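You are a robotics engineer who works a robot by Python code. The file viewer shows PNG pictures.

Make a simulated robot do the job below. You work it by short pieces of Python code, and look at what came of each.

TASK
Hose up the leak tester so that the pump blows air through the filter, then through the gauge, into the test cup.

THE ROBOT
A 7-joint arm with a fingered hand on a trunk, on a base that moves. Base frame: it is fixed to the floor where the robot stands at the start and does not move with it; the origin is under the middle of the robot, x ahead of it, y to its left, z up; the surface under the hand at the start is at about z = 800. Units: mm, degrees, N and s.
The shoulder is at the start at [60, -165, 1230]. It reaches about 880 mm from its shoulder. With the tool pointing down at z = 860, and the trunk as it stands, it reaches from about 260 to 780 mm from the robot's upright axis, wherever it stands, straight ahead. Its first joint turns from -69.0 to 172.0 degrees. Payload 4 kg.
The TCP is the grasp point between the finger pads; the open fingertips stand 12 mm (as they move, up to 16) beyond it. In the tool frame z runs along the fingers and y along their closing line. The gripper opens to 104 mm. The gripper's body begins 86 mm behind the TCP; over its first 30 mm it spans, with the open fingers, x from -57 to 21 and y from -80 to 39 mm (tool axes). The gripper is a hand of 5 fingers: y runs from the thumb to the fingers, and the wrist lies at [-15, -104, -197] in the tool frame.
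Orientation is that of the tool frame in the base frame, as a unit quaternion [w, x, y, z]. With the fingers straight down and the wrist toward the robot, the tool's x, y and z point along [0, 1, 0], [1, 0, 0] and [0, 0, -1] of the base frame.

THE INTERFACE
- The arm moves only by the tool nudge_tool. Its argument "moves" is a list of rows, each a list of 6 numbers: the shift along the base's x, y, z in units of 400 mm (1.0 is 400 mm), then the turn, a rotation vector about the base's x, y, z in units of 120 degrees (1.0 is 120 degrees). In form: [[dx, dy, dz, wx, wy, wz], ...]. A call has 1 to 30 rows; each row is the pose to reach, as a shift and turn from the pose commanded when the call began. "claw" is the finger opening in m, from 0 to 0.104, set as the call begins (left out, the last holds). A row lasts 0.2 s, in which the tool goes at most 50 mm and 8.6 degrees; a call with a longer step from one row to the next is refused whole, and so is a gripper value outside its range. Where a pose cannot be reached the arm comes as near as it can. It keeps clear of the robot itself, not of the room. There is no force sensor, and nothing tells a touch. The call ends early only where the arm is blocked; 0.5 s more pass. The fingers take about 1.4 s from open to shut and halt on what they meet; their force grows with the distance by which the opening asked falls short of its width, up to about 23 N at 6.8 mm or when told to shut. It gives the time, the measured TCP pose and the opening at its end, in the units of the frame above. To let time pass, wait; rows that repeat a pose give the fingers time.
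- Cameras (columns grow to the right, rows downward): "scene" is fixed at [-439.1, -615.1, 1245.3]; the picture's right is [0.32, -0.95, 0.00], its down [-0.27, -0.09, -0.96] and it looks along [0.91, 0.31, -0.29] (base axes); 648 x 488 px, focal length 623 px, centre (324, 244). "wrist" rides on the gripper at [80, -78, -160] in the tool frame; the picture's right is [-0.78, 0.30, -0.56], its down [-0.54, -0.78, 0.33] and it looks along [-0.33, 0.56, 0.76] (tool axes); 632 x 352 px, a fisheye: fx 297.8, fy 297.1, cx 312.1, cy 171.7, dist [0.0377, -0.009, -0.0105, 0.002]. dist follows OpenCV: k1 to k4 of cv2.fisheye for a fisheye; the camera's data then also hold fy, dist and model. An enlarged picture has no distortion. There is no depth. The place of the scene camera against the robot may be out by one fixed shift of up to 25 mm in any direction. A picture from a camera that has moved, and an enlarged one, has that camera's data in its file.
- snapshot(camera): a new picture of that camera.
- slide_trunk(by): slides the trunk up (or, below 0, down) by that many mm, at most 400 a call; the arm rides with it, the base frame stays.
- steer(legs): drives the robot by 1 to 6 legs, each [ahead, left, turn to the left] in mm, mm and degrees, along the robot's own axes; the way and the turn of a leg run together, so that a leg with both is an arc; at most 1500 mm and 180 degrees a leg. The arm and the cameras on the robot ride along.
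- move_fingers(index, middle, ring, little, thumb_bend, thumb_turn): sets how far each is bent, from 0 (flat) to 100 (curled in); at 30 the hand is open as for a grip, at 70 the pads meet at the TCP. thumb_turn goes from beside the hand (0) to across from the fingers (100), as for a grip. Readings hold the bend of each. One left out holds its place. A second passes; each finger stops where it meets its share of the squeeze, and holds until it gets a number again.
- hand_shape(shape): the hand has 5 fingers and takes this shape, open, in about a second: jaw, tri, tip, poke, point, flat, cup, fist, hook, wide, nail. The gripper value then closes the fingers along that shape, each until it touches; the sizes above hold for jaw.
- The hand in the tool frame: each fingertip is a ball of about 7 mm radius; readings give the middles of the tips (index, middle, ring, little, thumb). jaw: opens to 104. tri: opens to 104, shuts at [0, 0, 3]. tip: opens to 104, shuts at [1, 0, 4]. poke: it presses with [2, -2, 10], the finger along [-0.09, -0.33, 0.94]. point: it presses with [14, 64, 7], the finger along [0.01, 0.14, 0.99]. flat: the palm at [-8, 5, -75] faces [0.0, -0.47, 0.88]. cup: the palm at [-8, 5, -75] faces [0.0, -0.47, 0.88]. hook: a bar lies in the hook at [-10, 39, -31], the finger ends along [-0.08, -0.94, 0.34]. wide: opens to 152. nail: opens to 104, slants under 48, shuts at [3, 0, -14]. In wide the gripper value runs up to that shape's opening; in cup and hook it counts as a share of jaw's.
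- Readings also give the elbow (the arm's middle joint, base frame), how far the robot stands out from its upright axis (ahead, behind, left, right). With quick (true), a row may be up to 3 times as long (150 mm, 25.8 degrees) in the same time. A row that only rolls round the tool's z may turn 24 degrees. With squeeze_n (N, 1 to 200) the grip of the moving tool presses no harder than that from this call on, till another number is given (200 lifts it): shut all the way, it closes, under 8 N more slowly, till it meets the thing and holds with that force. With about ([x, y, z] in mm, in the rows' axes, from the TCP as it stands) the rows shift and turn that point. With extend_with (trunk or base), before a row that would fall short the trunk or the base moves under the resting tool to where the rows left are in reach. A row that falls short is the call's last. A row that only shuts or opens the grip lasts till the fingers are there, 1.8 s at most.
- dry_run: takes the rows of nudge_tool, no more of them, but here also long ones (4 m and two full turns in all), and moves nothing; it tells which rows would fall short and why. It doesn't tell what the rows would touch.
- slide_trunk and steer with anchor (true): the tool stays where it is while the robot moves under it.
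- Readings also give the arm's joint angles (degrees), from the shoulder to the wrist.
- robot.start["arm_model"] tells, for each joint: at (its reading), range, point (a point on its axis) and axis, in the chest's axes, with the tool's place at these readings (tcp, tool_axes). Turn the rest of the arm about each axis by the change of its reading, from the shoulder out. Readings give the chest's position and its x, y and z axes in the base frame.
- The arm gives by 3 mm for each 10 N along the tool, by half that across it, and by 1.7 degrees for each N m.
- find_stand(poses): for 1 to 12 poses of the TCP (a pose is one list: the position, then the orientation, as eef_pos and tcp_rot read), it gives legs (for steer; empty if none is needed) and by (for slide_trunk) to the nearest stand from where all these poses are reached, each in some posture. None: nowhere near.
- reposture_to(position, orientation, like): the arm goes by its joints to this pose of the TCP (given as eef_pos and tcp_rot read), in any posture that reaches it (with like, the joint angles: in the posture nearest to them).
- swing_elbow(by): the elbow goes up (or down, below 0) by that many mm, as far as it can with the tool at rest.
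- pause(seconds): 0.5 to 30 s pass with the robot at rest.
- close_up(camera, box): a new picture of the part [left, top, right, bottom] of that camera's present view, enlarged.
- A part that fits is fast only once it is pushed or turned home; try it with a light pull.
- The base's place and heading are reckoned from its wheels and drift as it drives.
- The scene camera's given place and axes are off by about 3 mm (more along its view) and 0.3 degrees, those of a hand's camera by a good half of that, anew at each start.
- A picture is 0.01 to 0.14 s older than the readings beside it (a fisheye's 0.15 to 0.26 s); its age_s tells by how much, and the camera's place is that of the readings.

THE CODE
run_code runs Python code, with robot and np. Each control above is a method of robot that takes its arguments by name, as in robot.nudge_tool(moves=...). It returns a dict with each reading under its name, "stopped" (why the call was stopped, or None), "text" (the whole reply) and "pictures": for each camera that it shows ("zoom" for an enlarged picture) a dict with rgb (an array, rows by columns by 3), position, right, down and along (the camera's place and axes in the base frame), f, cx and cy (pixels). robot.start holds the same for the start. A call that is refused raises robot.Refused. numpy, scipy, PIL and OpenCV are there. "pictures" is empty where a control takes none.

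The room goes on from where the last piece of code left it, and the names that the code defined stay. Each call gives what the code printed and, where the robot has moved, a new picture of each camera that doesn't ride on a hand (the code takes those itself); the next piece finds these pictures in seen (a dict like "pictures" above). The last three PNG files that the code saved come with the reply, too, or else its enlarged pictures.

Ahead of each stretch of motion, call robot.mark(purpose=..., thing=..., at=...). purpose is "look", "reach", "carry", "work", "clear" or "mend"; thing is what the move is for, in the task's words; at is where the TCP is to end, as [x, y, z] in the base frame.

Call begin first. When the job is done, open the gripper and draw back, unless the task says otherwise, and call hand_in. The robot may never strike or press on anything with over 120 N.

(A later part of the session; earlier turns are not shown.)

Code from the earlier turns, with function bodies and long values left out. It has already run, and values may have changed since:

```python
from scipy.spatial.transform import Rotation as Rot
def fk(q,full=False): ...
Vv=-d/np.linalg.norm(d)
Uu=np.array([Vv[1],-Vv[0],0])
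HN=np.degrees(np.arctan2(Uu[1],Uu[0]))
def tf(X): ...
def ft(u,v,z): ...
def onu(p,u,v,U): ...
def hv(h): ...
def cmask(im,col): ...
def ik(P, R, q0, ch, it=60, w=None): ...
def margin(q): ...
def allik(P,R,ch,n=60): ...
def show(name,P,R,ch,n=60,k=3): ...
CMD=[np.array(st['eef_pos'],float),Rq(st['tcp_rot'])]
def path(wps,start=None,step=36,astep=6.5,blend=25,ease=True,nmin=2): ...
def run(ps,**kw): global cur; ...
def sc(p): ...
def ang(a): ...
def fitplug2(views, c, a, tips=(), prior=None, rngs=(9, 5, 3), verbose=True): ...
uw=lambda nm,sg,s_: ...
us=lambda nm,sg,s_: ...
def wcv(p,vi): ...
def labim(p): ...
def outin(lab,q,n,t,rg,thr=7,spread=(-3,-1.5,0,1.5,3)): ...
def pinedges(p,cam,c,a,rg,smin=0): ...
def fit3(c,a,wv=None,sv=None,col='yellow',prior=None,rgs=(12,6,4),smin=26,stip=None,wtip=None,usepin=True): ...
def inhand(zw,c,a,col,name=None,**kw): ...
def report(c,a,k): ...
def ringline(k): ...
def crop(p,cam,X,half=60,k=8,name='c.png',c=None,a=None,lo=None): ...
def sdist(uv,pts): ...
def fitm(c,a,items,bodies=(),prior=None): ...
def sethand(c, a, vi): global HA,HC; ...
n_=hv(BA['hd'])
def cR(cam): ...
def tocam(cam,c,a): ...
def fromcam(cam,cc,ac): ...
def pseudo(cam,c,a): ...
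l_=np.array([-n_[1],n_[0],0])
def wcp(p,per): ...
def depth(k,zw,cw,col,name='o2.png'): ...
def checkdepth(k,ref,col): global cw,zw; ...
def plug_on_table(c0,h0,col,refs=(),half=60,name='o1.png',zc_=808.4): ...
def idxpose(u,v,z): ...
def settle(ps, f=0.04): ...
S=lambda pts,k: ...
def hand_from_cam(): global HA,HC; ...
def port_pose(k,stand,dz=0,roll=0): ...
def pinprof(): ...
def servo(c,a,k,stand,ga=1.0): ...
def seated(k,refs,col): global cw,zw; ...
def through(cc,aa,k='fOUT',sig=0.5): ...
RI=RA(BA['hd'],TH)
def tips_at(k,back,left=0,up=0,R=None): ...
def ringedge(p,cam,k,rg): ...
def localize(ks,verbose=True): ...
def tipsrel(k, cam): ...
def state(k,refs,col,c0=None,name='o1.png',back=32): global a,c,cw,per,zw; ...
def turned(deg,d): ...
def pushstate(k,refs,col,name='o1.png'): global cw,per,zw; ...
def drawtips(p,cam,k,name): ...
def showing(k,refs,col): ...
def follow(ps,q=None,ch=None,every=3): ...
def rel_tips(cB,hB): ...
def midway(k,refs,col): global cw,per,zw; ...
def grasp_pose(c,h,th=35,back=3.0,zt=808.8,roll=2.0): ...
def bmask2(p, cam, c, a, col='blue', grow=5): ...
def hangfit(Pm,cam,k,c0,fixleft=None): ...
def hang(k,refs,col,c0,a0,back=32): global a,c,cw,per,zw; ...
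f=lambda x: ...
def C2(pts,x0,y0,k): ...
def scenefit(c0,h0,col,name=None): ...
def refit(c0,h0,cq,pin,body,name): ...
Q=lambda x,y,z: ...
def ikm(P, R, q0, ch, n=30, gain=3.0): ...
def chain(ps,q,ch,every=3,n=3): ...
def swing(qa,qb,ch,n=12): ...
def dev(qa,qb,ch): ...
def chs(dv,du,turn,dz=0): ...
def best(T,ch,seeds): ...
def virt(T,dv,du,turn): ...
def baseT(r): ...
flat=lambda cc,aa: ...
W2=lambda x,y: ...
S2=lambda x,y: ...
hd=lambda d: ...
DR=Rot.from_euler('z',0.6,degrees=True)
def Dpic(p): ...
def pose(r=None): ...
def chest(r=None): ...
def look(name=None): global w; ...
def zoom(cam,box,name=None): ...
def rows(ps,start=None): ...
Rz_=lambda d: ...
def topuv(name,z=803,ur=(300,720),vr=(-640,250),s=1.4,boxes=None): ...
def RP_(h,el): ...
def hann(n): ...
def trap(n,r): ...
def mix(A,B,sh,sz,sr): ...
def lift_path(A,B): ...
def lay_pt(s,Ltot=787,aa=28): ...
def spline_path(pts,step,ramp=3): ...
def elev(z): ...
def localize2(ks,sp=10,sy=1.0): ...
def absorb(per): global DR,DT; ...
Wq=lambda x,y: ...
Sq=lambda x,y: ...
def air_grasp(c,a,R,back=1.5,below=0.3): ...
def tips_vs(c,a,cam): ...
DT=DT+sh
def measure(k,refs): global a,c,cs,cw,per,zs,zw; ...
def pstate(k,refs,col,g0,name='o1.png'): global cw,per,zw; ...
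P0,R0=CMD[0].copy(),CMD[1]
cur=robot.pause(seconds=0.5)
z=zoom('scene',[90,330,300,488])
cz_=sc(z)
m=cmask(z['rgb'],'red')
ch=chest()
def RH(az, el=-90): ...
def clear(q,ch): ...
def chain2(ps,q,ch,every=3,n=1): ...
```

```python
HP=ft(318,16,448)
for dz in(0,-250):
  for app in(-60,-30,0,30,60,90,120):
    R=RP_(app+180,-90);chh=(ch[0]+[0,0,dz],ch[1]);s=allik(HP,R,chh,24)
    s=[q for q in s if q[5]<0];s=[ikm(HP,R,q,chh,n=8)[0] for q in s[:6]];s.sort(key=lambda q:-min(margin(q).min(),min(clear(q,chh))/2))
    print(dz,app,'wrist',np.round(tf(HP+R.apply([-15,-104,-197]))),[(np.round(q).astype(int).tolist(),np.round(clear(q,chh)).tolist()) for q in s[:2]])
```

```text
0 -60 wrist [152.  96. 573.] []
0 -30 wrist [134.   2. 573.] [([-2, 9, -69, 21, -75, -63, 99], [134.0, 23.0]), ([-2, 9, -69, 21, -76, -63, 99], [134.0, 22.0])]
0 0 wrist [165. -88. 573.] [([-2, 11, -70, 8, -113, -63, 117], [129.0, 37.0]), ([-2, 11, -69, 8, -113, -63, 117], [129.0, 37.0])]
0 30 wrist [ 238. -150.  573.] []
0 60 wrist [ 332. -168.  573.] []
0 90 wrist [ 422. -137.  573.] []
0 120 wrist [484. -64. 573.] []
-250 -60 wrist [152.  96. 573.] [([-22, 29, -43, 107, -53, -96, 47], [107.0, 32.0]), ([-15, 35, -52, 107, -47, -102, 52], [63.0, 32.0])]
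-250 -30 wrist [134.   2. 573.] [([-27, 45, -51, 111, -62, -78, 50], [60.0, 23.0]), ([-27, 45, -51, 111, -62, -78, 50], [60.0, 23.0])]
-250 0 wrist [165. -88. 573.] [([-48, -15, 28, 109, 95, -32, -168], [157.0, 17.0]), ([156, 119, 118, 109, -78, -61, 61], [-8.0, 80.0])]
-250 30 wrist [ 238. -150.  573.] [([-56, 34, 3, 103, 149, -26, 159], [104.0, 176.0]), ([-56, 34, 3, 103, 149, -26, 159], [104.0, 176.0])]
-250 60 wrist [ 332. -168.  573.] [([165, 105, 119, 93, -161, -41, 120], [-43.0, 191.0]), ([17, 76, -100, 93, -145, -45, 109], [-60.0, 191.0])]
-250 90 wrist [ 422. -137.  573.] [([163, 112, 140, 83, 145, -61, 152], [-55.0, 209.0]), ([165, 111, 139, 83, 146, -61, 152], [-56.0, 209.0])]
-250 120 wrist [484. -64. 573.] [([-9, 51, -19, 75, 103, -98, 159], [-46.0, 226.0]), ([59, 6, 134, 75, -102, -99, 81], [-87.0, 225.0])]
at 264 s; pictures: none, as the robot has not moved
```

```python
P0,R0=CMD[0].copy(),CMD[1]
rel=[(P0-8*n_+[0,0,-2],R0),(P0-14*n_+[0,0,-2],R0),(P0-18*n_+[0,0,-1],R0)]
def fishpath(app,dz,so=55,mid=None):
    R=RP_(app+180,-90);pre=HP-so*hv(app+HN)+[0,0,dz]
    mid=mid or [(ft(500,-190,905),RP_(35,0)),(ft(320,-270,880),RP_(85,-15)),(ft(235,-200,760),RP_(130,-50)),(ft(240,-70,640+dz-150),RP_(165+app*0.7,-80))]
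    return [(P0-36*n_+[0,0,32],R0)]+mid+[(pre,R)],R
for app,dz in((0,150),(-10,150),(0,220)):
    wps,R=fishpath(app,dz);ps=path(wps,start=rel[-1],step=40,astep=7.5,blend=40);print('==',app,dz,len(ps))
    q,o=chain2(rel+ps,np.array(cur['joint angles']),ch,every=3)
    chl=(ch[0]-[0,0,dz],ch[1]);q,o=chain2(path([(HP,R)],start=(wps[-1][0]-[0,0,dz],R)),q,chl,every=9)
    print(robot.dry_run(moves=rows((rel+ps)[::-1][::2][::-1]+[(HP+[0,0,dz],R)]))['text'].split('\n')[0])
```

```text
== 0 150 31
0 [  9  14  33  96 -34 -85 105] m 30 e 0.0 tcp [ 661. -105.  856.] elbow [234. -46. 910.] wrist [ 536.   -1. 1009.] clr [ 40. 112.]
3 [  9  11  35 100 -36 -85 101] m 30 e 0.0 tcp [ 646. -105.  865.] elbow [223. -33. 905.] wrist [ 521.   -1. 1018.] clr [50. 97.]
6 [ -8  10  45 121 -16 -83  85] m 23 e 0.0 tcp [ 576. -142.  896.] elbow [145. -94. 898.] wrist [ 427.  -74. 1049.] clr [81. 62.]
9 [-34   8  60 130  20 -67  68] m 14 e 0.0 tcp [ 492. -193.  903.] elbow [  29. -187.  947.] wrist [ 331. -183. 1057.] clr [87. 83.]
12 [-56   5  67 127  53 -50  39] m 10 e 0.0 tcp [ 415. -228.  893.] elbow [ -52. -237. 1032.] wrist [ 267. -261. 1057.] clr [ 77. 127.]
15 [-65   2  71 120  83 -51  -4] m 1 e 0.0 tcp [ 339. -261.  882.] elbow [ -90. -242. 1080.] wrist [ 219. -327. 1059.] clr [ 60. 137.]
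18 [-63  -5  68 121  83 -54 -32] m 3 e 0.0 tcp [ 294. -249.  844.] elbow [-112. -209. 1067.] wrist [ 188. -313. 1030.] clr [ 44. 109.]
21 [-60 -14  63 123  77 -52 -59] m 6 e 0.0 tcp [ 261. -221.  797.] elbow [-135. -160. 1053.] wrist [ 158. -272.  989.] clr [35. 72.]
24 [-60 -21  52 121  75 -44 -89] m 2 e 0.0 tcp [ 236. -185.  747.] elbow [-154. -121. 1054.] wrist [ 125. -226.  937.] clr [46. 47.]
27 [ -57  -22   40  112   90  -33 -133] m 1 e 0.0 tcp [ 238. -123.  689.] elbow [-152. -102. 1041.] wrist [ 101. -174.  858.] clr [60. 30.]
30 [ -46  -23   40   97  103  -40 -172] m 0 e 0.054 tcp [245. -52. 632.] elbow [-123.  -72.  996.] wrist [ 103. -136.  779.] clr [ 60. -11.]
33 [ -32  -23   49   87   97  -52 -172] m 0 e 0.293 tcp [263.  16. 598.] elbow [-78. -35. 952.] wrist [ 141. -116.  732.] clr [ 45. -66.]
0 [ -31  -23   49   87   96  -52 -172] m 0 e 0.276 tcp [277.  16. 448.] elbow [-73. -31. 799.] wrist [ 148. -110.  580.] clr [160. -72.]
2 [ -27  -23   51   86   92  -51 -172] m 0 e 0.232 tcp [318.  16. 448.] elbow [-57. -17. 788.] wrist [171. -94. 576.] clr [151. -91.]
would fall short: row 13, 14, 15, 16, 17 (row 13: the arm would meet the robot's body; short by 34.0 mm and 10.0 degrees; another posture of the arm reaches the last pose; with extend_with the robot looks for a place from which the rows are in reach)
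== -10 150 31
0 [  9  14  33  96 -34 -85 105] m 30 e 0.0 tcp [ 661. -105.  856.] elbow [234. -46. 910.] wrist [ 536.   -1. 1009.] clr [ 40. 112.]
3 [  9  11  35 100 -36 -85 101] m 30 e 0.0 tcp [ 647. -105.  865.] elbow [223. -33. 905.] wrist [ 521.   -1. 1018.] clr [49. 97.]
6 [ -7   9  45 120 -17 -82  84] m 24 e 0.0 tcp [ 577. -141.  896.] elbow [148. -87. 897.] wrist [ 430.  -71. 1049.] clr [81. 59.]
9 [-32   8  60 129  19 -68  67] m 15 e 0.0 tcp [ 495. -191.  903.] elbow [  34. -180.  942.] wrist [ 333. -179. 1057.] clr [88. 77.]
12 [-53   5  67 127  51 -52  39] m 13 e 0.0 tcp [ 419. -226.  894.] elbow [ -48. -230. 1021.] wrist [ 269. -257. 1057.] clr [ 77. 120.]
15 [-65   2  71 120  82 -51  -1] m 1 e 0.0 tcp [ 343. -259.  883.] elbow [ -88. -244. 1080.] wrist [ 221. -324. 1059.] clr [ 62. 138.]
18 [-63  -4  69 120  84 -54 -30] m 3 e 0.0 tcp [ 297. -251.  848.] elbow [-111. -212. 1069.] wrist [ 191. -316. 1033.] clr [ 43. 112.]
21 [-60 -13  63 123  78 -52 -57] m 6 e 0.0 tcp [ 264. -224.  801.] elbow [-133. -164. 1053.] wrist [ 161. -276.  993.] clr [35. 75.]
24 [-60 -20  53 122  74 -44 -85] m 3 e 0.0 tcp [ 237. -190.  751.] elbow [-154. -124. 1055.] wrist [ 128. -229.  943.] clr [45. 49.]
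27 [ -58  -22   38  113   89  -27 -130] m 1 e 0.0 tcp [ 238. -122.  688.] elbow [-155. -104. 1046.] wrist [  98. -162.  858.] clr [59. 33.]
30 [ -45  -23   39   98  107  -33 -172] m 0 e 0.115 tcp [247. -43. 628.] elbow [-120.  -69.  992.] wrist [ 111. -122.  777.] clr [ 42. -15.]
33 [ -32  -23   47   89  102  -44 -172] m 0 e 0.326 tcp [264.  26. 598.] elbow [-75. -32. 950.] wrist [ 155. -105.  739.] clr [ 14. -70.]
0 [ -30  -23   48   88  101  -43 -172] m 0 e 0.3 tcp [277.  23. 448.] elbow [-71. -28. 797.] wrist [ 160. -100.  587.] clr [141. -75.]
2 [ -27  -23   49   87   97  -42 -172] m 0 e 0.226 tcp [318.  16. 448.] elbow [-57. -17. 788.] wrist [177. -87. 581.] clr [139. -91.]
would fall short: row 13, 14, 15, 16, 17, 18 (row 13: the arm would meet the robot's body; short by 34.0 mm and 10.0 degrees; another posture of the arm reaches the last pose; with extend_with the robot looks for a place from which the rows are in reach)
== 0 220 31
0 [  9  14  33  96 -34 -85 105] m 30 e 0.0 tcp [ 661. -105.  856.] elbow [234. -46. 910.] wrist [ 536.   -1. 1009.] clr [ 40. 112.]
3 [  9  11  35 100 -36 -85 101] m 30 e 0.0 tcp [ 646. -105.  865.] elbow [223. -33. 905.] wrist [ 521.   -1. 1018.] clr [50. 97.]
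6 [ -8  10  45 121 -16 -83  85] m 23 e 0.0 tcp [ 576. -142.  896.] elbow [145. -94. 898.] wrist [ 427.  -74. 1049.] clr [81. 62.]
9 [-34   8  60 130  20 -67  68] m 14 e 0.0 tcp [ 492. -193.  903.] elbow [  29. -187.  947.] wrist [ 331. -183. 1057.] clr [87. 83.]
12 [-56   5  67 127  53 -50  39] m 10 e 0.0 tcp [ 415. -228.  893.] elbow [ -52. -237. 1032.] wrist [ 267. -261. 1057.] clr [ 77. 127.]
15 [-65   2  71 120  83 -51  -4] m 1 e 0.0 tcp [ 339. -261.  882.] elbow [ -90. -242. 1080.] wrist [ 219. -327. 1059.] clr [ 60. 137.]
18 [-63  -5  68 121  83 -54 -32] m 3 e 0.0 tcp [ 294. -249.  844.] elbow [-112. -209. 1067.] wrist [ 188. -313. 1030.] clr [ 44. 109.]
21 [-60 -14  63 123  77 -52 -59] m 6 e 0.0 tcp [ 261. -221.  797.] elbow [-135. -160. 1053.] wrist [ 158. -272.  989.] clr [35. 72.]
24 [-60 -21  53 123  75 -44 -88] m 2 e 0.0 tcp [ 236. -185.  755.] elbow [-156. -122. 1058.] wrist [ 125. -226.  945.] clr [47. 49.]
27 [ -63  -22   39  120   87  -32 -126] m 1 e 0.0 tcp [ 238. -123.  730.] elbow [-165. -113. 1068.] wrist [ 101. -174.  900.] clr [60. 47.]
30 [ -58  -22   31  113  102  -32 -166] m 1 e 0.0 tcp [245. -52. 701.] elbow [-156. -102. 1047.] wrist [  92. -127.  846.] clr [69. 31.]
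33 [ -46  -23   35  103   99  -43 -172] m 0 e 0.141 tcp [263.  16. 668.] elbow [-124.  -71.  997.] wrist [ 125. -101.  797.] clr [ 47. -12.]
0 [ -45  -23   35  103   98  -42 -172] m 0 e 0.114 tcp [277.  16. 448.] elbow [-119.  -67.  771.] wrist [133. -97. 576.] clr [172. -18.]
2 [ -39  -23   38  103   92  -43 -172] m 0 e 0.019 tcp [318.  16. 448.] elbow [-100.  -54.  751.] wrist [165. -89. 573.] clr [157. -38.]
would fall short: row 13, 14, 15, 16, 17 (row 13: the arm would meet the robot's body; short by 36.0 mm and 13.0 degrees; another posture of the arm reaches the last pose; with extend_with the robot looks for a place from which the rows are in reach)
at 264 s; pictures: scene
```

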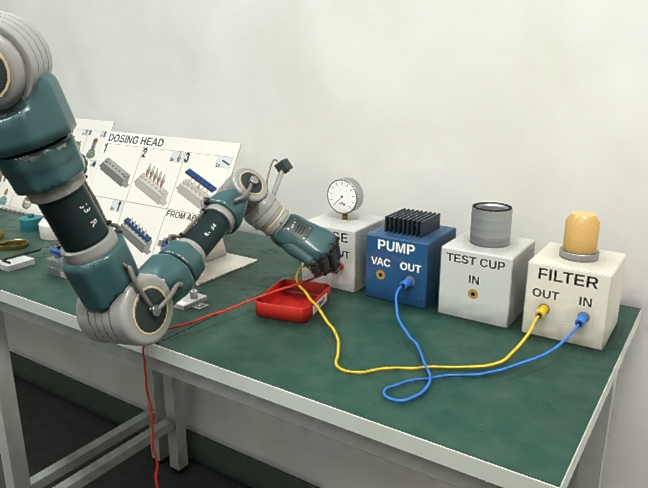

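```python
kax=(n_-np.array([0,0,1.]))/np.sqrt(2)
sgn=[s_ for s_ in(1,-1) if (Rot.from_rotvec(kax*s_*np.pi/2).apply(n_))@l_<0][0]
def RB_(f,app=0): return Rot.from_euler('z',app*f,degrees=True)*Rot.from_rotvec(kax*sgn*np.pi*f)*RI
print(np.degrees((RB_(1)*RP_(180,-90).inv()).magnitude()))
def fishpath(app,dz,fs=(0.12,0.42,0.68,0.9),so=55,v1=-270):
    R=RB_(1,app);pre=HP-so*hv(app+HN)+[0,0,dz]
    pts=[ft(510,-190,900),ft(330,v1,875),ft(245,v1+55,760),ft(245,-90,640+(dz-150)*0.7)]
    return [(P0-36*n_+[0,0,32],R0)]+[(p,RB_(f,app)) for p,f in zip(pts,fs)]+[(pre,R)],R
for app,dz,fs,v1 in((0,150,(0.12,0.42,0.68,0.9),-270),(0,150,(0.2,0.55,0.8,0.95),-320),(-10,100,(0.08,0.3,0.55,0.85),-320)):
    wps,R=fishpath(app,dz,fs,v1=v1);ps=path(wps,start=rel[-1],step=40,astep=7.5,blend=40);print('==',app,dz,len(ps))
    q,o=chain2(rel+ps,np.array(cur['joint angles']),ch,every=3)
    chl=(ch[0]-[0,0,dz],ch[1]);q,o=chain2(path([(HP,R)],start=(wps[-1][0]-[0,0,dz],R)),q,chl,every=9)
    print(robot.dry_run(moves=rows((rel+ps)[::-1][::2][::-1]+[(HP+[0,0,dz],R)]))['text'].split('\n')[0])
```

```text
0.05316747729965266
== 0 150 29
0 [  9  14  33  96 -34 -85 105] m 30 e 0.0 tcp [ 661. -105.  856.] elbow [234. -46. 910.] wrist [ 536.   -1. 1009.] clr [ 40. 112.]
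3 [  9  11  35 100 -36 -85 101] m 30 e 0.0 tcp [ 647. -105.  865.] elbow [223. -33. 905.] wrist [ 521.   -1. 1018.] clr [49. 97.]
6 [  6   5  47 117 -32 -94  95] m 21 e 0.0 tcp [ 569. -150.  895.] elbow [185. -22. 895.] wrist [ 457.  -51. 1062.] clr [80. 58.]
9 [   6    0   65  128  -24 -103   92] m 12 e 0.0 tcp [ 481. -203.  896.] elbow [164.  -2. 892.] wrist [ 391. -122. 1084.] clr [81. 31.]
12 [  11   -1   85  132  -16 -113   91] m 2 e 0.0 tcp [ 408. -235.  886.] elbow [180.  14. 896.] wrist [ 336. -186. 1092.] clr [67. 42.]
15 [  38   13  116  130  -36 -114   62] m 1 e 0.0 tcp [ 337. -264.  873.] elbow [327.  38. 965.] wrist [ 273. -254. 1087.] clr [ 47. 184.]
18 [  43   22  133  125  -42 -114   60] m 1 e 0.0 tcp [ 293. -246.  825.] elbow [363.  10. 993.] wrist [ 226. -276. 1036.] clr [ 14. 223.]
21 [  39   27  147  118  -43 -115   66] m 0 e 0.092 tcp [ 254. -219.  771.] elbow [361. -26. 989.] wrist [ 183. -293.  979.] clr [ 55. 227.]
24 [  29    7  147  109  -11 -115  103] m 0 e 0.277 tcp [ 245. -160.  707.] elbow [262.  41. 926.] wrist [ 159. -261.  894.] clr [ 64. 119.]
27 [  13  -22  129   96   40 -110  148] m 1 e 0.0 tcp [247. -87. 643.] elbow [ 92. 104. 913.] wrist [ 118. -192.  792.] clr [ 81. -45.]
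30 [  25  -23  141   87   38 -105  146] m 0 e 0.0 tcp [262.   7. 601.] elbow [131. 149. 933.] wrist [110. -98. 729.] clr [76.  8.]
31 [  26  -22  142   86   38 -104  146] m 1 e 0.0 tcp [263.  16. 598.] elbow [135. 151. 935.] wrist [110. -88. 723.] clr [76. 10.]
0 [  27  -21  143   86   36 -104  146] m 2 e 0.0 tcp [277.  16. 448.] elbow [145. 151. 785.] wrist [124. -88. 573.] clr [110.  22.]
2 [  29  -19  140   85   34 -101  148] m 4 e 0.0 tcp [318.  16. 448.] elbow [166. 150. 787.] wrist [165. -88. 573.] clr [89. 41.]
every row is in reach
== 0 150 31
0 [  9  14  33  96 -34 -85 105] m 30 e 0.0 tcp [ 661. -105.  856.] elbow [234. -46. 910.] wrist [ 536.   -1. 1009.] clr [ 40. 112.]
3 [  9  11  35 100 -36 -85 101] m 30 e 0.0 tcp [ 647. -105.  865.] elbow [223. -33. 905.] wrist [ 521.   -1. 1018.] clr [50. 97.]
6 [  9   6  47 114 -33 -95  97] m 20 e 0.0 tcp [ 582. -140.  894.] elbow [203. -10. 899.] wrist [ 475.  -44. 1065.] clr [78. 71.]
9 [  13    2   65  123  -27 -106   95] m 9 e 0.0 tcp [ 509. -191.  898.] elbow [204.  12. 901.] wrist [ 425. -119. 1093.] clr [83. 66.]
12 [  21    5   86  125  -25 -115   89] m 0 e 0.0 tcp [ 445. -237.  891.] elbow [244.  27. 916.] wrist [ 376. -200. 1101.] clr [ 66. 103.]
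15 [  42   20  111  122  -44 -114   68] m 1 e 0.0 tcp [ 382. -283.  882.] elbow [364.  15. 995.] wrist [ 318. -285. 1097.] clr [ 54. 223.]
18 [  47   40  128  114  -58 -114   62] m 1 e 0.0 tcp [ 323. -313.  864.] elbow [ 403.  -73. 1050.] wrist [ 253. -355. 1072.] clr [ 28. 280.]
21 [  41   46  147  108  -60 -115   68] m 0 e 0.032 tcp [ 281. -288.  809.] elbow [ 390. -114. 1046.] wrist [ 197. -367. 1006.] clr [ 35. 282.]
24 [  32   43  147  104  -55 -115   80] m 0 e 0.524 tcp [ 247. -249.  751.] elbow [ 365. -122. 1017.] wrist [ 192. -392. 1008.] clr [ 62. 262.]
27 [  -2  -20  116   98   55 -111  162] m 3 e 0.0 tcp [ 245. -155.  685.] elbow [ 40.  43. 904.] wrist [ 117. -261.  835.] clr [  78. -101.]
30 [  16  -23  132   91   44 -108  153] m 0 e 0.0 tcp [251. -55. 626.] elbow [ 98. 118. 918.] wrist [ 106. -161.  760.] clr [ 78. -35.]
33 [  26  -22  142   86   38 -104  146] m 1 e 0.0 tcp [263.  16. 598.] elbow [134. 151. 935.] wrist [110. -88. 723.] clr [76.  9.]
0 [  27  -21  142   86   36 -104  146] m 2 e 0.0 tcp [277.  16. 448.] elbow [144. 151. 785.] wrist [124. -88. 573.] clr [111.  21.]
2 [  30  -18  141   85   33 -102  148] m 5 e 0.0 tcp [318.  16. 448.] elbow [169. 150. 788.] wrist [165. -88. 573.] clr [86. 43.]
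every row is in reach
== -10 100 30
0 [  9  14  33  96 -34 -85 105] m 30 e 0.0 tcp [ 661. -105.  856.] elbow [234. -46. 910.] wrist [ 536.   -1. 1009.] clr [ 40. 112.]
3 [  9  11  35 100 -36 -85 101] m 30 e 0.0 tcp [ 646. -105.  865.] elbow [223. -33. 905.] wrist [ 521.   -1. 1018.] clr [50. 97.]
6 [  4   5  46 118 -32 -92  94] m 23 e 0.0 tcp [ 567. -151.  895.] elbow [177. -29. 894.] wrist [ 452.  -49. 1058.] clr [80. 53.]
9 [  1  -1  66 130 -21 -98  90] m 14 e 0.0 tcp [ 470. -219.  894.] elbow [137. -19. 889.] wrist [ 374. -129. 1075.] clr [79. 12.]
12 [   2   -1   92  131   -7 -108   87] m 7 e 0.0 tcp [ 374. -288.  881.] elbow [140. -22. 889.] wrist [ 298. -224. 1082.] clr [64. 16.]
15 [   7    1  110  126   -4 -115   88] m 0 e 0.009 tcp [ 308. -306.  845.] elbow [163. -14. 892.] wrist [ 243. -276. 1057.] clr [23. 34.]
18 [  25    9  132  121  -19 -115   76] m 0 e 0.0 tcp [ 267. -280.  790.] elbow [263.  16. 923.] wrist [ 201. -288. 1004.] clr [ 39. 123.]
21 [  30   13  146  114  -22 -115   80] m 0 e 0.0 tcp [ 245. -234.  733.] elbow [291.  17. 938.] wrist [ 166. -278.  937.] clr [ 63. 151.]
24 [  26   -2  146  106    1 -115  109] m 0 e 0.0 tcp [ 245. -164.  671.] elbow [223.  70. 917.] wrist [ 143. -234.  858.] clr [81. 79.]
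27 [  24  -12  146   93   21 -108  129] m 1 e 0.0 tcp [246. -94. 610.] elbow [172. 105. 916.] wrist [ 116. -177.  773.] clr [90. 32.]
30 [ 24 -19 146  79  37 -97 139] m 1 e 0.0 tcp [259.  -5. 563.] elbow [143. 135. 926.] wrist [ 99. -85. 698.] clr [99. 10.]
32 [ 24 -21 146  72  43 -93 141] m 1 e 0.0 tcp [264.  26. 548.] elbow [135. 140. 928.] wrist [ 95. -51. 673.] clr [105.   0.]
0 [ 24 -20 144  72  43 -92 142] m 3 e 0.0 tcp [277.  23. 448.] elbow [139. 139. 828.] wrist [108. -53. 573.] clr [118.   9.]
2 [ 25 -18 140  72  42 -89 146] m 5 e 0.0 tcp [318.  16. 448.] elbow [153. 135. 828.] wrist [149. -60. 573.] clr [104.  23.]
would fall short: row 17 (row 17: joint 1, 2 at its end (1 is at the shoulder); short by 21.0 mm and 211.0 degrees; another posture of the arm reaches the last pose; with extend_with the robot looks for a place from which the rows are in reach)
at 264 s; pictures: scene
```

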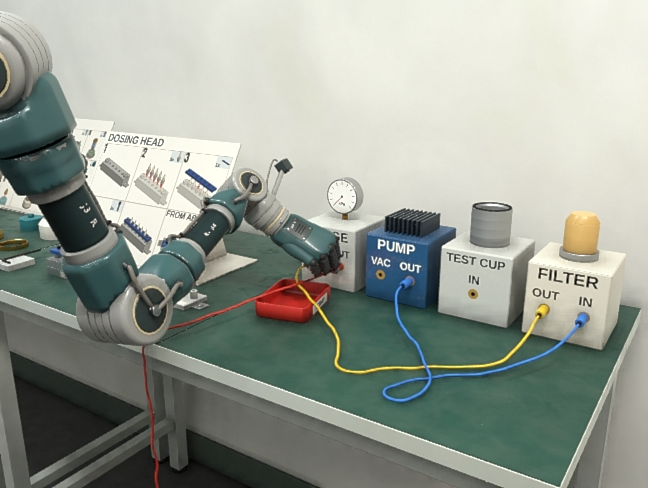

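```python
b=baseT(cur);Bp=DR.apply(b[0])+DT;Bh=cur['robot x, y, heading'][2]+np.degrees(DR.as_rotvec()[2]);print(tf(Bp),Bh)
def stand(du,dv,beta): return du*Uu+dv*Vv,HN+beta
def to_now(T,S_,dz=0):
    Rz=Rot.from_euler('z',Bh-S_[1],degrees=True);return Bp+Rz.apply(T[0]-S_[0])+[0,0,dz],Rz*T[1]
def ch_at(S_,dz=0):
    Rz=Rot.from_euler('z',S_[1]-Bh,degrees=True);return S_[0]+Rz.apply(ch[0]-Bp)-[0,0,dz],Rz.as_matrix()@ch[1]
def design(S_,app,dz,h0):
    R=RP_(app+180,-90);V=(ft(285,-400,935),RP_(h0,0))
    out=[(ft(240,-270,830),RP_(h0+(180+app-h0)*0.4,-35)),(ft(240,-110,700+dz-150),RP_(h0+(180+app-h0)*0.8,-72)),(HP-55*hv(app+HN)+[0,0,dz],R)]
    back=[(HP-40*hv(app+HN)+[0,0,dz],R),(ft(255,-130,720+dz-150),RP_(140+app*0.8,-68)),(ft(275,-270,860),RP_(85,-25)),(ft(440,-350,895),RP_(35,0)),tips_at('cIN',70,0,8),tips_at('cIN',25)]
    return V,out,(HP+[0,0,dz],R),back
for du,dv,beta,app,dz,h0 in((-110,-30,0,0,200,20),(-110,40,0,-15,200,20),(-110,-30,-15,-15,200,20),(-110,40,-20,-30,200,20),(-110,-80,0,-30,200,20),(-110,-120,10,-10,200,20)):
    S_=stand(du,dv,beta);V,out,G,back=design(S_,app,dz,h0)
    p1=rel+path([(P0-36*n_+[0,0,32],R0),to_now(V,S_)],start=rel[-1],step=40,astep=7.5)
    p2=path(out+[G],start=V,step=40,astep=7.5,blend=40);p3=path(back,start=G,step=40,astep=7.5,blend=40)
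    q,o1=chain2(p1,np.array(cur['joint angles']),ch,every=0);q2,o2=chain2(p2,q,ch_at(S_),every=0);q3,o3=chain2(p3,q2,ch_at(S_),every=0)
    rw=[rel[-1],p1[len(p1)//2],p1[-1]]+[to_now(T,S_) for T in p2[::-1][::3][::-1]+p3[::-1][::3][::-1]]
    print((du,dv,beta,app),np.round(tf(p1[-1][0])),np.round(q2).astype(int),'min margin/clr',np.round(o2[:,[0,2,3]].min(0)),np.round(o3[:,[0,2,3]].min(0)),'e',np.round([o2[:,1].max(),o3[:,1].max()],2),len(rw));print('    ',robot.dry_run(moves=rows(rw))['text'].split('\n')[0][:150])
```

```text
[-31.69  64.12   0.  ] 26.508025710238936
(-110, -30, 0, 0) [509.  51. 935.] [ 10  26 -66  84 -53 -14  14] min margin/clr [ 6.  6. 47.] [11. 16. 62.] e [0. 0.] 24
     would fall short: row 11, 12, 13, 14, 15, 16, 17 (row 11: the arm would meet the robot's body; short by 32.0 mm and 149.0 degrees; another posture of 
(-110, 40, 0, -15) [556.  -2. 935.] [ -3  25 -50  88 -57 -18  13] min margin/clr [12.  3. 52.] [13. 12. 67.] e [0. 0.] 22
     would fall short: row 10, 11, 12, 13, 14 (row 10: the arm would meet the robot's body; short by 31.0 mm and 138.0 degrees; another posture of the arm 
(-110, -30, -15, -15) [494. 191. 935.] [ 14  13 -77  78 -52 -26  14] min margin/clr [11.  3. 29.] [ 1. 12. 41.] e [0.   0.11] 22
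     would fall short: row 10, 15, 16, 17, 18, 19, 20, 21, 22 (row 10: the arm would meet the robot's body; short by 44.0 mm and 198.0 degrees; the last po
(-110, 40, -20, -30) [543. 203. 935.] [ 13  14 -77  79 -55 -35  20] min margin/clr [18. -3. 26.] [10.  5. 40.] e [0.   0.23] 22
     would fall short: row 10, 15, 16, 17, 18, 19, 20, 21, 22 (row 10: the arm would meet the robot's body; short by 46.0 mm and 188.0 degrees; no clear po
(-110, -80, 0, -30) [476.  88. 935.] [ 14   9 -78  75 -54 -54  29] min margin/clr [ 2. -3. 10.] [ 9.  5. 24.] e [0. 0.] 22
     would fall short: row 11, 14, 15, 16, 17, 18, 19, 20, 21, 22 (row 11: the arm would meet the robot's body; short by 77.0 mm and 233.0 degrees; another
(-110, -120, 10, -10) [452.  33. 935.] [ 14  18 -74  80 -54 -40  25] min margin/clr [ 0.  4. 38.] [ 4. 14. 51.] e [0.11 0.  ] 23
     would fall short: row 3, 4, 5, 6, 7, 11, 15, 16, 17, 18, 19, 20, 21, 22, 23 (row 3: joint 4 at its end (1 is at the shoulder); short by 37.0 mm and 8.
at 264 s; pictures: scene
```

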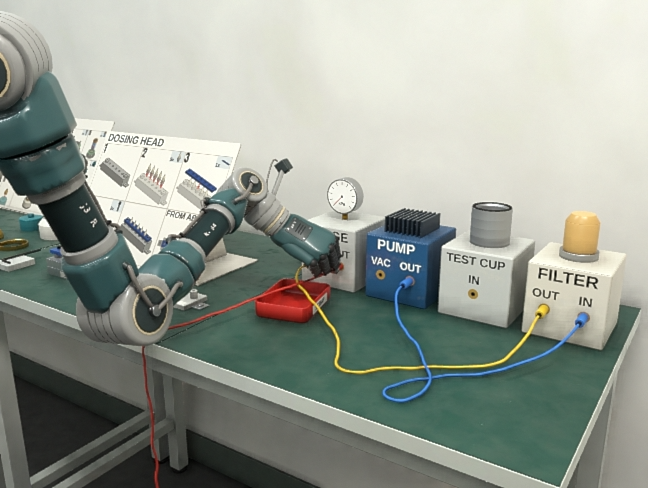

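```python
import inspect
s=robot.snapshot(camera='scene')['pictures']['scene']
from PIL import Image
Image.fromarray(s['rgb']).resize((1296,976),Image.LANCZOS).save('s.png')
look('w.png')
print([ (np.round(tf(p[0]),1)) for p in rel], tf(CMD[0]))
print(Bp,Bh)
```

```text
[array([ 661.1, -105.4,  855.5]), array([ 655.1, -105.3,  855.5]), array([ 651.1, -105.3,  856.5])] [ 669.11 -105.36  857.51]
[-13.79  70.18   0.  ] 26.508025710238936
at 264 s; pictures: s.png, w.png
```

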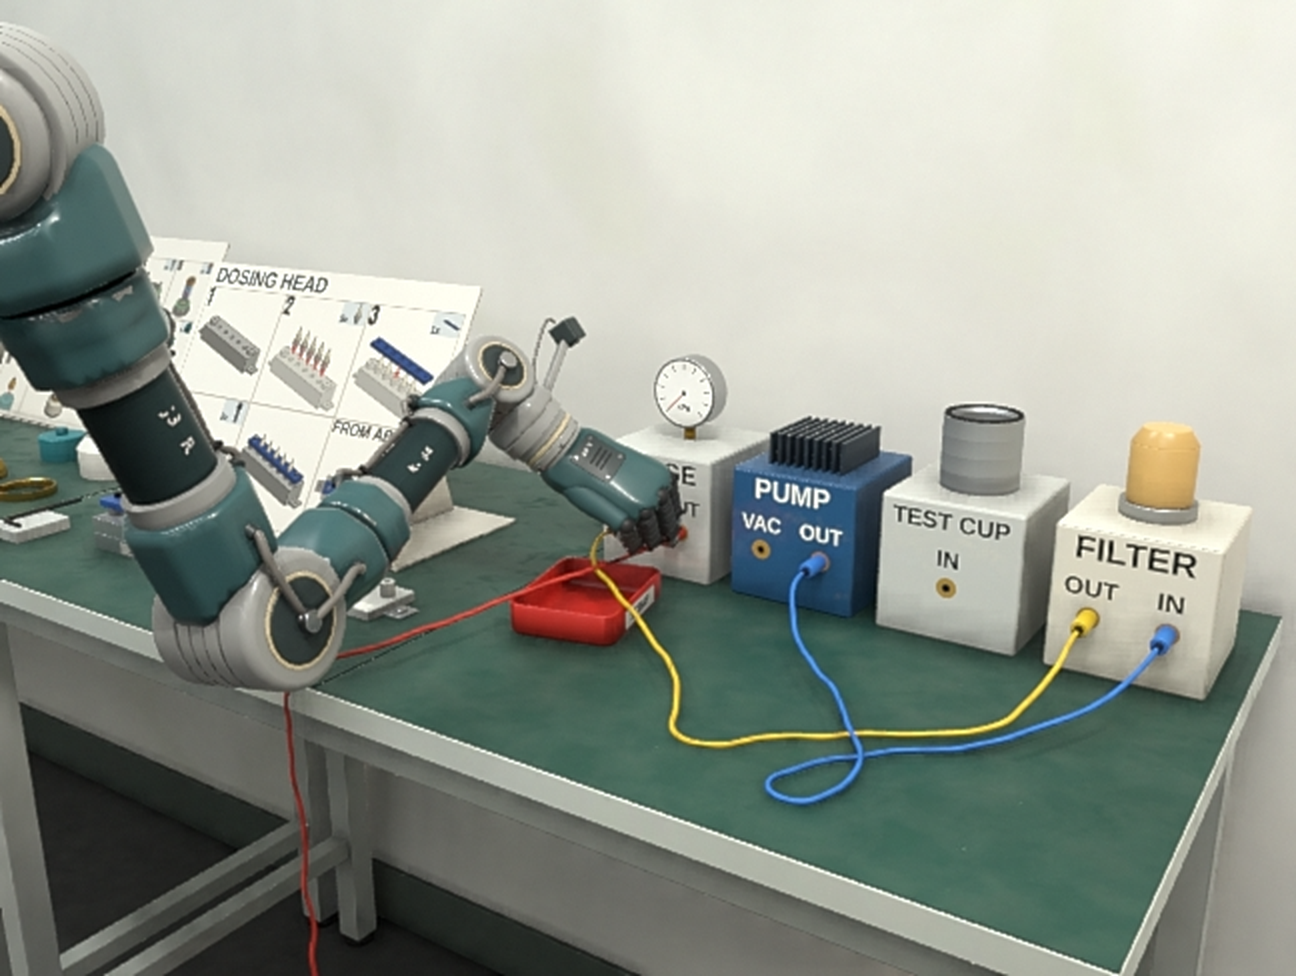

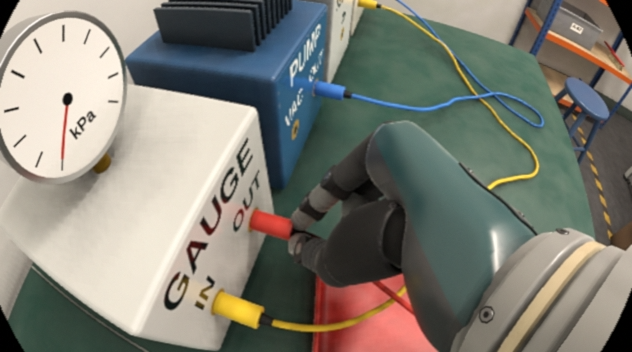

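```python
ch=chest();Bp,Bh=ch[0]*[1,1,0],np.degrees(np.arctan2(ch[1][1,0],ch[1][0,0]))
print(tf(Bp),Bh)
def selfmotion(P,R,q,c_,n=40,g=6):
    out=[]
    for sg in(1,-1):
        qq=q.copy();Np=None
        for _ in range(n):
            p,r,pts,axs=fk(qq,True);J=np.vstack([np.cross(axs,p-pts).T/300,axs.T]);N=np.linalg.svd(J)[2][-1]
            if Np is None: N=N*sg*np.sign(N[2])
            elif N@Np<0: N=-N
            Np=N;qq,e=ik(P,R,qq+N*g,c_)
            if e>1e-3 or margin(qq).min()<1: break
            out.append(qq.copy())
    return sorted(out+[q],key=lambda q:q[2])
for du,dv,be,dz,app in [(-110,10,0,150,0),(-110,10,0,150,25),(-110,-60,0,150,25),(-110,-60,0,150,0),(-110,-60,15,150,25),(-110,-60,15,250,25),(-90,-120,15,200,30)]:
    S_=stand(du,dv,be);c_=ch_at(S_,dz);R=RP_(app+180,-90)
    q,e=ik(HP,R,[10,26,-66,84,-53,-14,14],c_)
    print('stand',du,dv,be,'dz',dz,'app',app,'e',round(e,4))
    for qq in selfmotion(HP,R,q,c_,g=12)[::3]:
        pts=fk(qq,True)[2]
        print('    ',np.round(qq).astype(int),'m',round(margin(qq).min()),'el',np.round(tf(c_[0]+c_[1]@pts[3])),'clr',np.round(clear(qq,c_)))
print(robot.dry_run(moves=rows(rel))['text'])
```

```text
[-31.07  63.77   0.  ] 26.288719194691662
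stand -110 10 0 dz 150 app 0 e 0.0001
     [  51   15 -144   73  125   55 -100] m 3 el [ 197. -229.  860.] clr [ 70. 128.]
     [  40   25 -120   73  111   41 -110] m 27 el [ 143. -278.  831.] clr [114. 128.]
     [  25   29  -94   73   98   27 -116] m 52 el [  79. -297.  801.] clr [153. 128.]
     [  12   27  -70   73   81   14 -116] m 50 el [  18. -289.  776.] clr [157. 128.]
     [   4   24  -57   73   55    7 -100] m 47 el [ -16. -273.  763.] clr [157. 118.]
     [  2  22 -51  73  28   5 -77] m 45 el [ -29. -264.  759.] clr [157. 111.]
     [  0  21 -48  73   2   4 -53] m 44 el [ -36. -258.  756.] clr [157. 103.]
     [ -1  20 -45  73 -25   5 -29] m 43 el [ -43. -252.  754.] clr [157.  96.]
     [ -3  18 -41  73 -52   6  -6] m 41 el [ -53. -242.  751.] clr [157.  83.]
     [ -7  12 -31  73 -78  13  12] m 35 el [ -75. -214.  745.] clr [157.  52.]
     [-12  -1 -10  73 -98  27  14] m 22 el [-102. -144.  742.] clr [157. -20.]
     [ -12  -16   12   73 -114   43    6] m 7 el [-98. -61. 754.] clr [ 157. -103.]
stand -110 10 0 dz 150 app 25 e 0.0001
     [  53   20 -141   66   82   41  -77] m 6 el [ 195. -259.  871.] clr [ 74. 198.]
     [  43   27 -119   66   59   30  -71] m 28 el [ 154. -293.  848.] clr [ 91. 198.]
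     [  35   30 -102   66   33   23  -57] m 45 el [ 117. -307.  828.] clr [102. 198.]
     [ 27  31 -87  66   7  21 -39] m 54 el [  86. -309.  811.] clr [111. 198.]
     [ 20  30 -73  66 -20  22 -21] m 53 el [  57. -304.  795.] clr [114. 181.]
     [ 12  27 -58  66 -47  26  -5] m 50 el [  24. -290.  778.] clr [114. 153.]
     [  4  20 -38  66 -71  35   5] m 43 el [ -13. -257.  758.] clr [114. 109.]
     [ -2   9 -17  66 -93  48   8] m 32 el [ -43. -200.  742.] clr [114.  45.]
     [  -3   -5    6   66 -113   62    4] m 18 el [ -50. -127.  740.] clr [114. -25.]
     [   1  -18   29   66 -131   75   -4] m 5 el [-29. -58. 753.] clr [114. -69.]
stand -110 -60 0 dz 150 app 25 e 0.0
     [  52   12 -142   64   92   38  -83] m 5 el [ 204. -280.  863.] clr [ 64. 175.]
     [  43   19 -120   64   70   26  -79] m 27 el [ 165. -319.  836.] clr [ 89. 175.]
     [  35   22 -102   64   44   19  -66] m 45 el [ 128. -334.  813.] clr [101. 175.]
     [ 28  23 -90  64  17  15 -48] m 46 el [ 101. -337.  798.] clr [109. 173.]
     [ 23  23 -79  64 -11  15 -28] m 46 el [  78. -335.  785.] clr [114. 158.]
     [ 17  21 -68  64 -38  18  -9] m 44 el [  52. -327.  773.] clr [114. 137.]
     [ 10  17 -52  64 -65  24   6] m 40 el [  18. -307.  757.] clr [114. 103.]
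     [  2   9 -32  64 -88  36  11] m 32 el [ -21. -264.  743.] clr [114.  47.]
     [  -2   -4   -9   64 -108   50    9] m 19 el [ -45. -197.  740.] clr [114. -23.]
     [  -2  -17   14   64 -126   63    1] m 6 el [ -42. -126.  753.] clr [114. -80.]
stand -110 -60 0 dz 150 app 0 e 0.0
     [  51    5 -145   69  134   55 -103] m 2 el [ 201. -242.  853.] clr [ 63. 118.]
     [  40   15 -121   69  121   42 -116] m 26 el [ 155. -295.  819.] clr [101. 118.]
     [  26   20  -96   69  109   29 -126] m 43 el [  91. -317.  786.] clr [152. 118.]
     [  12   18  -70   69   96   15 -135] m 37 el [  23. -308.  759.] clr [157. 100.]
     [   2   13  -51   69   76    4 -130] m 36 el [ -25. -282.  745.] clr [157.  62.]
     [   1   11  -48   69   49    2 -106] m 34 el [ -34. -274.  743.] clr [157.  52.]
     [  0  11 -47  69  23   1 -82] m 34 el [ -36. -272.  743.] clr [157.  49.]
     [  0  11 -46  69  -2   1 -56] m 34 el [ -38. -270.  743.] clr [157.  47.]
     [  0  10 -45  69 -28   1 -31] m 33 el [ -40. -268.  742.] clr [157.  45.]
     [ -1  10 -44  69 -54   2  -7] m 33 el [ -43. -265.  742.] clr [157.  41.]
     [ -3   7 -39  69 -81   5  16] m 30 el [ -54. -253.  740.] clr [157.  26.]
     [ -9  -4 -19  69 -99  18  15] m 19 el [ -87. -193.  742.] clr [157. -40.]
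     [ -11  -19    4   69 -113   34    5] m 4 el [ -95. -114.  759.] clr [ 157. -119.]
stand -110 -60 15 dz 150 app 25 e 0.0
     [  53   22 -144   71  104   48  -89] m 3 el [ 254. -252.  874.] clr [ 28. 175.]
     [  42   31 -120   71   86   35  -91] m 27 el [ 216. -306.  850.] clr [ 48. 175.]
     [ 30  35 -97  71  66  23 -85] m 50 el [ 171. -335.  825.] clr [ 86. 175.]
     [ 20  34 -80  71  41  17 -70] m 57 el [ 133. -344.  807.] clr [101. 175.]
     [ 14  33 -69  71  14  14 -51] m 56 el [ 106. -344.  794.] clr [108. 175.]
     [  9  31 -59  71 -13  14 -30] m 54 el [  83. -341.  784.] clr [114. 166.]
     [  4  28 -48  71 -40  17 -10] m 51 el [  57. -332.  773.] clr [114. 144.]
     [ -2  21 -34  71 -67  24   5] m 44 el [  21. -309.  758.] clr [114. 106.]
     [ -8  10 -14  71 -89  37  11] m 33 el [ -22. -259.  744.] clr [114.  42.]
     [  -8   -5    8   71 -108   52    7] m 18 el [ -47. -184.  741.] clr [114. -36.]
     [  -3  -19   31   71 -125   66   -1] m 4 el [ -39. -106.  753.] clr [114. -91.]
stand -110 -60 15 dz 250 app 25 e 0.0
     [  63   35 -139   96  -70  -41   74] m 8 el [ 276. -315.  839.] clr [-10. 175.]
     [  48   44 -114   96  -76  -26   66] m 33 el [ 225. -369.  801.] clr [ 30. 175.]
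     [ 29  47 -88  96 -80 -13  57] m 48 el [ 167. -395.  764.] clr [ 88. 176.]
     [ 17  45 -70  96 -69  -3  38] m 48 el [ 124. -400.  739.] clr [112. 176.]
     [ 14  44 -67  96 -45  -2  12] m 48 el [ 115. -399.  733.] clr [114. 176.]
     [ 13  44 -66  96 -20  -1 -13] m 48 el [ 112. -399.  732.] clr [114. 176.]
     [ 13  44 -65  96   5  -1 -39] m 48 el [ 109. -399.  730.] clr [114. 176.]
     [ 12  44 -64  96  31  -1 -65] m 48 el [ 107. -398.  729.] clr [114. 176.]
     [ 11  43 -62  96  56  -2 -91] m 48 el [ 102. -398.  726.] clr [114. 176.]
     [   6   41  -55   96   77   -6 -116] m 48 el [  83. -394.  715.] clr [114. 176.]
     [  -6   31  -34   96   78  -21 -130] m 42 el [  16. -363.  681.] clr [114. 153.]
     [ -14   14  -13   96   70  -40 -140] m 32 el [ -50. -291.  653.] clr [114.  64.]
     [ -15   -5    6   96   60  -58 -152] m 18 el [ -85. -191.  647.] clr [114. -42.]
stand -90 -120 15 dz 200 app 30 e 0.0
     [  59   21 -142   83  110   43 -100] m 5 el [ 296. -299.  852.] clr [-16. 161.]
     [  46   31 -118   83   98   28 -107] m 29 el [ 253. -361.  815.] clr [  3. 161.]
     [  31   35  -94   83   83   14 -107] m 53 el [ 198. -393.  780.] clr [ 57. 161.]
     [ 22  34 -79  83  59   6 -92] m 57 el [ 162. -401.  760.] clr [ 89. 161.]
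     [ 19  34 -74  83  33   4 -68] m 57 el [ 149. -401.  753.] clr [ 96. 161.]
     [ 17  33 -72  83   7   3 -44] m 56 el [ 141. -401.  749.] clr [ 98. 161.]
     [ 15  33 -69  83 -19   3 -19] m 56 el [ 135. -401.  746.] clr [ 99. 161.]
     [ 13  32 -66  83 -46   4   5] m 55 el [ 126. -400.  742.] clr [102. 161.]
     [  9  30 -58  83 -72   9  27] m 53 el [ 104. -396.  732.] clr [106. 156.]
     [ -1  22 -39  83 -93  21  33] m 45 el [  46. -370.  709.] clr [106. 109.]
     [  -9    7  -17   83 -107   39   28] m 30 el [ -16. -306.  693.] clr [106.  26.]
     [ -11  -10    4   83 -120   55   18] m 13 el [ -51. -218.  697.] clr [106. -69.]
every row is in reach
fingertips at the last pose, as now bent (base frame): [[598.0, -281.0, 853.0], [557.0, -261.0, 899.0], [541.0, -255.0, 895.0], [530.0, -250.0, 892.0], [598.0, -265.0, 851.0]]
at 264 s; pictures: scene
```

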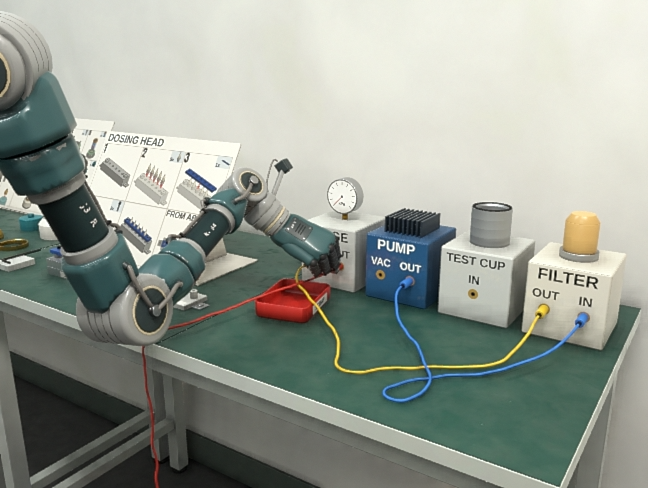

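```python
res=[]
for be,du,dv in [(41.5,-158,-49),(41.5,-130,-110),(30,-150,-30),(30,-140,-80),(30,-110,-80),(20,-140,-20),(20,-130,-60),(10,-130,-10)]:
  for dz in(150,220):
    for app in(be,be+15,be+30):
        S_=stand(du,dv,be);c_=ch_at(S_,dz);R=RP_(app+180,-90)
        q,e=ik(HP,R,[0,20,-35,70,-75,35,5],c_)
        if e>1e-3: print(be,du,dv,dz,app,'no');continue
        fam=selfmotion(HP,R,q,c_,g=8,n=25)
        ok=[x for x in fam if clear(x,c_)[1]>60]
        if not ok: print(be,du,dv,dz,app,'none clear');continue
        x=ok[-1];pts=fk(x,True)[2]
        Pi,Ri=tips_at('cIN',20);wr=Pi+Ri.apply([-15,-104,-197]);sh=c_[0]+c_[1]@pts[1]
        print(be,du,dv,'dz',dz,'app',app,np.round(x).astype(int),'m',round(margin(x).min()),'el',np.round(tf(c_[0]+c_[1]@pts[3])),'clr',np.round(clear(x,c_)),'reach cIN',round(np.linalg.norm(wr-sh)))
```

```text
41.5 -158 -49 dz 150 app 41.5 [-11  12  21  65 -89  61   2] m 35 el [  11. -219.  751.] clr [88. 65.] reach cIN 578
41.5 -158 -49 dz 150 app 56.5 [  22   -3   87   55 -162  102  -25] m 2 el [ 93. -49. 764.] clr [58. 76.] reach cIN 578
41.5 -158 -49 dz 150 app 71.5 [  22    6   75   42 -162  104  -29] m 2 el [126. -88. 769.] clr [ 35. 111.] reach cIN 578
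41.5 -158 -49 dz 220 app 41.5 [  30  -16   99   84 -163  109  -19] m 1 el [ 64.  31. 719.] clr [88. 61.] reach cIN 574
41.5 -158 -49 dz 220 app 56.5 [  -9   12   29   75 -101   83    9] m 32 el [  21. -212.  680.] clr [74. 68.] reach cIN 574
41.5 -158 -49 dz 220 app 71.5 [  12    2   58   66 -140  113  -11] m 2 el [ 74. -96. 681.] clr [60. 61.] reach cIN 574
41.5 -130 -110 dz 150 app 41.5 [-12  13   7  69 -84  48   5] m 36 el [  37. -287.  752.] clr [88. 68.] reach cIN 539
41.5 -130 -110 dz 150 app 56.5 [ -5  13  14  61 -94  68   0] m 36 el [  67. -258.  748.] clr [65. 71.] reach cIN 539
41.5 -130 -110 dz 150 app 71.5 [  21   -3   72   50 -160  102  -25] m 4 el [ 117. -107.  764.] clr [37. 72.] reach cIN 539
41.5 -130 -110 dz 220 app 41.5 [-18  13  11  88 -95  51  22] m 36 el [  10. -306.  689.] clr [88. 66.] reach cIN 534
41.5 -130 -110 dz 220 app 56.5 [-11  13  15  80 -97  70  14] m 36 el [  42. -285.  682.] clr [74. 71.] reach cIN 534
41.5 -130 -110 dz 220 app 71.5 [  -2   11   23   72 -107   90    6] m 25 el [  76. -241.  677.] clr [61. 69.] reach cIN 534
30 -150 -30 dz 150 app 30 [-11  13   6  69 -85  47   6] m 36 el [ -18. -230.  751.] clr [106.  65.] reach cIN 587
30 -150 -30 dz 150 app 45 [ -4  12  13  61 -95  67   0] m 35 el [  18. -207.  747.] clr [83. 69.] reach cIN 587
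30 -150 -30 dz 150 app 60 [  22   -4   72   49 -160  101  -25] m 4 el [ 95. -71. 766.] clr [52. 73.] reach cIN 587
30 -150 -30 dz 220 app 30 [-17  12  10  87 -96  50  23] m 35 el [ -47. -244.  686.] clr [106.  63.] reach cIN 583
30 -150 -30 dz 220 app 45 [-10  13  15  80 -98  69  15] m 36 el [ -12. -229.  681.] clr [83. 68.] reach cIN 583
30 -150 -30 dz 220 app 60 [  -1   10   22   71 -108   90    6] m 25 el [  29. -192.  676.] clr [74. 67.] reach cIN 583
30 -140 -80 dz 150 app 30 [-10  12  -2  70 -84  39   8] m 35 el [  -3. -271.  748.] clr [106.  60.] reach cIN 568
30 -140 -80 dz 150 app 45 [ -3  11   5  63 -94  60   4] m 34 el [  26. -248.  746.] clr [83. 61.] reach cIN 568
30 -140 -80 dz 150 app 60 [   6    7   18   52 -110   80   -5] m 30 el [  65. -206.  747.] clr [60. 66.] reach cIN 568
30 -140 -80 dz 220 app 30 [-15  14   0  88 -98  41  28] m 37 el [ -25. -296.  686.] clr [106.  70.] reach cIN 564
30 -140 -80 dz 220 app 45 [ -9  13   6  82 -98  61  19] m 36 el [   2. -276.  680.] clr [83. 67.] reach cIN 564
30 -140 -80 dz 220 app 60 [  -1   13    9   73 -102   79   11] m 36 el [  41. -253.  678.] clr [74. 75.] reach cIN 564
30 -110 -80 dz 150 app 30 [-14  15  -7  74 -80  35   7] m 38 el [  13. -291.  754.] clr [106.  70.] reach cIN 539
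30 -110 -80 dz 150 app 45 [ -8  13   0  68 -89  55   4] m 36 el [  37. -272.  749.] clr [83. 67.] reach cIN 539
30 -110 -80 dz 150 app 60 [   0   11    7   59 -100   74   -2] m 34 el [  72. -242.  746.] clr [59. 68.] reach cIN 539
30 -110 -80 dz 220 app 30 [-19  14  -2  92 -98  38  28] m 37 el [ -17. -306.  691.] clr [106.  70.] reach cIN 534
30 -110 -80 dz 220 app 45 [-14  13   5  86 -98  59  19] m 36 el [   7. -286.  683.] clr [83. 62.] reach cIN 534
30 -110 -80 dz 220 app 60 [  -6   12    8   79 -101   77   12] m 35 el [  45. -265.  678.] clr [74. 66.] reach cIN 534
20 -140 -20 dz 150 app 20 [-10  14  -8  71 -81  34   9] m 37 el [ -37. -238.  750.] clr [123.  66.] reach cIN 596
20 -140 -20 dz 150 app 35 [ -4  12  -1  64 -90  55   5] m 35 el [  -9. -222.  747.] clr [97. 65.] reach cIN 596
20 -140 -20 dz 150 app 50 [   4    8   12   55 -106   76   -3] m 31 el [  30. -184.  746.] clr [78. 61.] reach cIN 596
20 -140 -20 dz 220 app 20 [ -15   14   -4   89 -100   37   31] m 37 el [ -67. -251.  685.] clr [123.  67.] reach cIN 591
20 -140 -20 dz 220 app 35 [-10  15  -1  83 -96  55  21] m 38 el [ -34. -249.  683.] clr [97. 78.] reach cIN 591
20 -140 -20 dz 220 app 50 [  -2   11    8   75 -103   77   12] m 34 el [  -0. -215.  676.] clr [78. 65.] reach cIN 591
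20 -130 -60 dz 150 app 20 [ -8  14 -16  72 -80  27  11] m 37 el [ -20. -273.  749.] clr [123.  65.] reach cIN 579
20 -130 -60 dz 150 app 35 [ -4  12  -9  66 -88  48   7] m 35 el [   2. -258.  746.] clr [97. 63.] reach cIN 579
20 -130 -60 dz 150 app 50 [  3  10  -1  57 -98  67   1] m 33 el [  37. -233.  746.] clr [78. 66.] reach cIN 579
20 -130 -60 dz 220 app 20 [ -14   15  -12   90 -104   30   37] m 38 el [ -46. -292.  685.] clr [123.  72.] reach cIN 575
20 -130 -60 dz 220 app 35 [  -9   13   -5   85 -100   51   24] m 36 el [ -27. -274.  679.] clr [97. 63.] reach cIN 575
20 -130 -60 dz 220 app 50 [  -3   12    0   77 -102   70   16] m 35 el [   9. -256.  676.] clr [78. 65.] reach cIN 575
10 -130 -10 dz 150 app 10 [ -7  14 -23  72 -77  21  11] m 37 el [ -52. -239.  748.] clr [141.  67.] reach cIN 609
10 -130 -10 dz 150 app 25 [ -3  13 -15  67 -86  42   9] m 36 el [ -32. -230.  747.] clr [114.  66.] reach cIN 609
10 -130 -10 dz 150 app 40 [  3  10  -8  59 -95  62   3] m 33 el [   2. -211.  746.] clr [90. 65.] reach cIN 609
10 -130 -10 dz 220 app 10 [ -13   15  -18   90 -109   25   43] m 38 el [ -83. -250.  684.] clr [141.  70.] reach cIN 604
10 -130 -10 dz 220 app 25 [ -9  15 -13  85 -99  44  28] m 38 el [ -60. -248.  681.] clr [114.  74.] reach cIN 604
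10 -130 -10 dz 220 app 40 [  -3   13   -7   79 -100   64   18] m 36 el [ -27. -234.  678.] clr [90. 72.] reach cIN 604
at 264 s; pictures: none, as the robot has not moved
```

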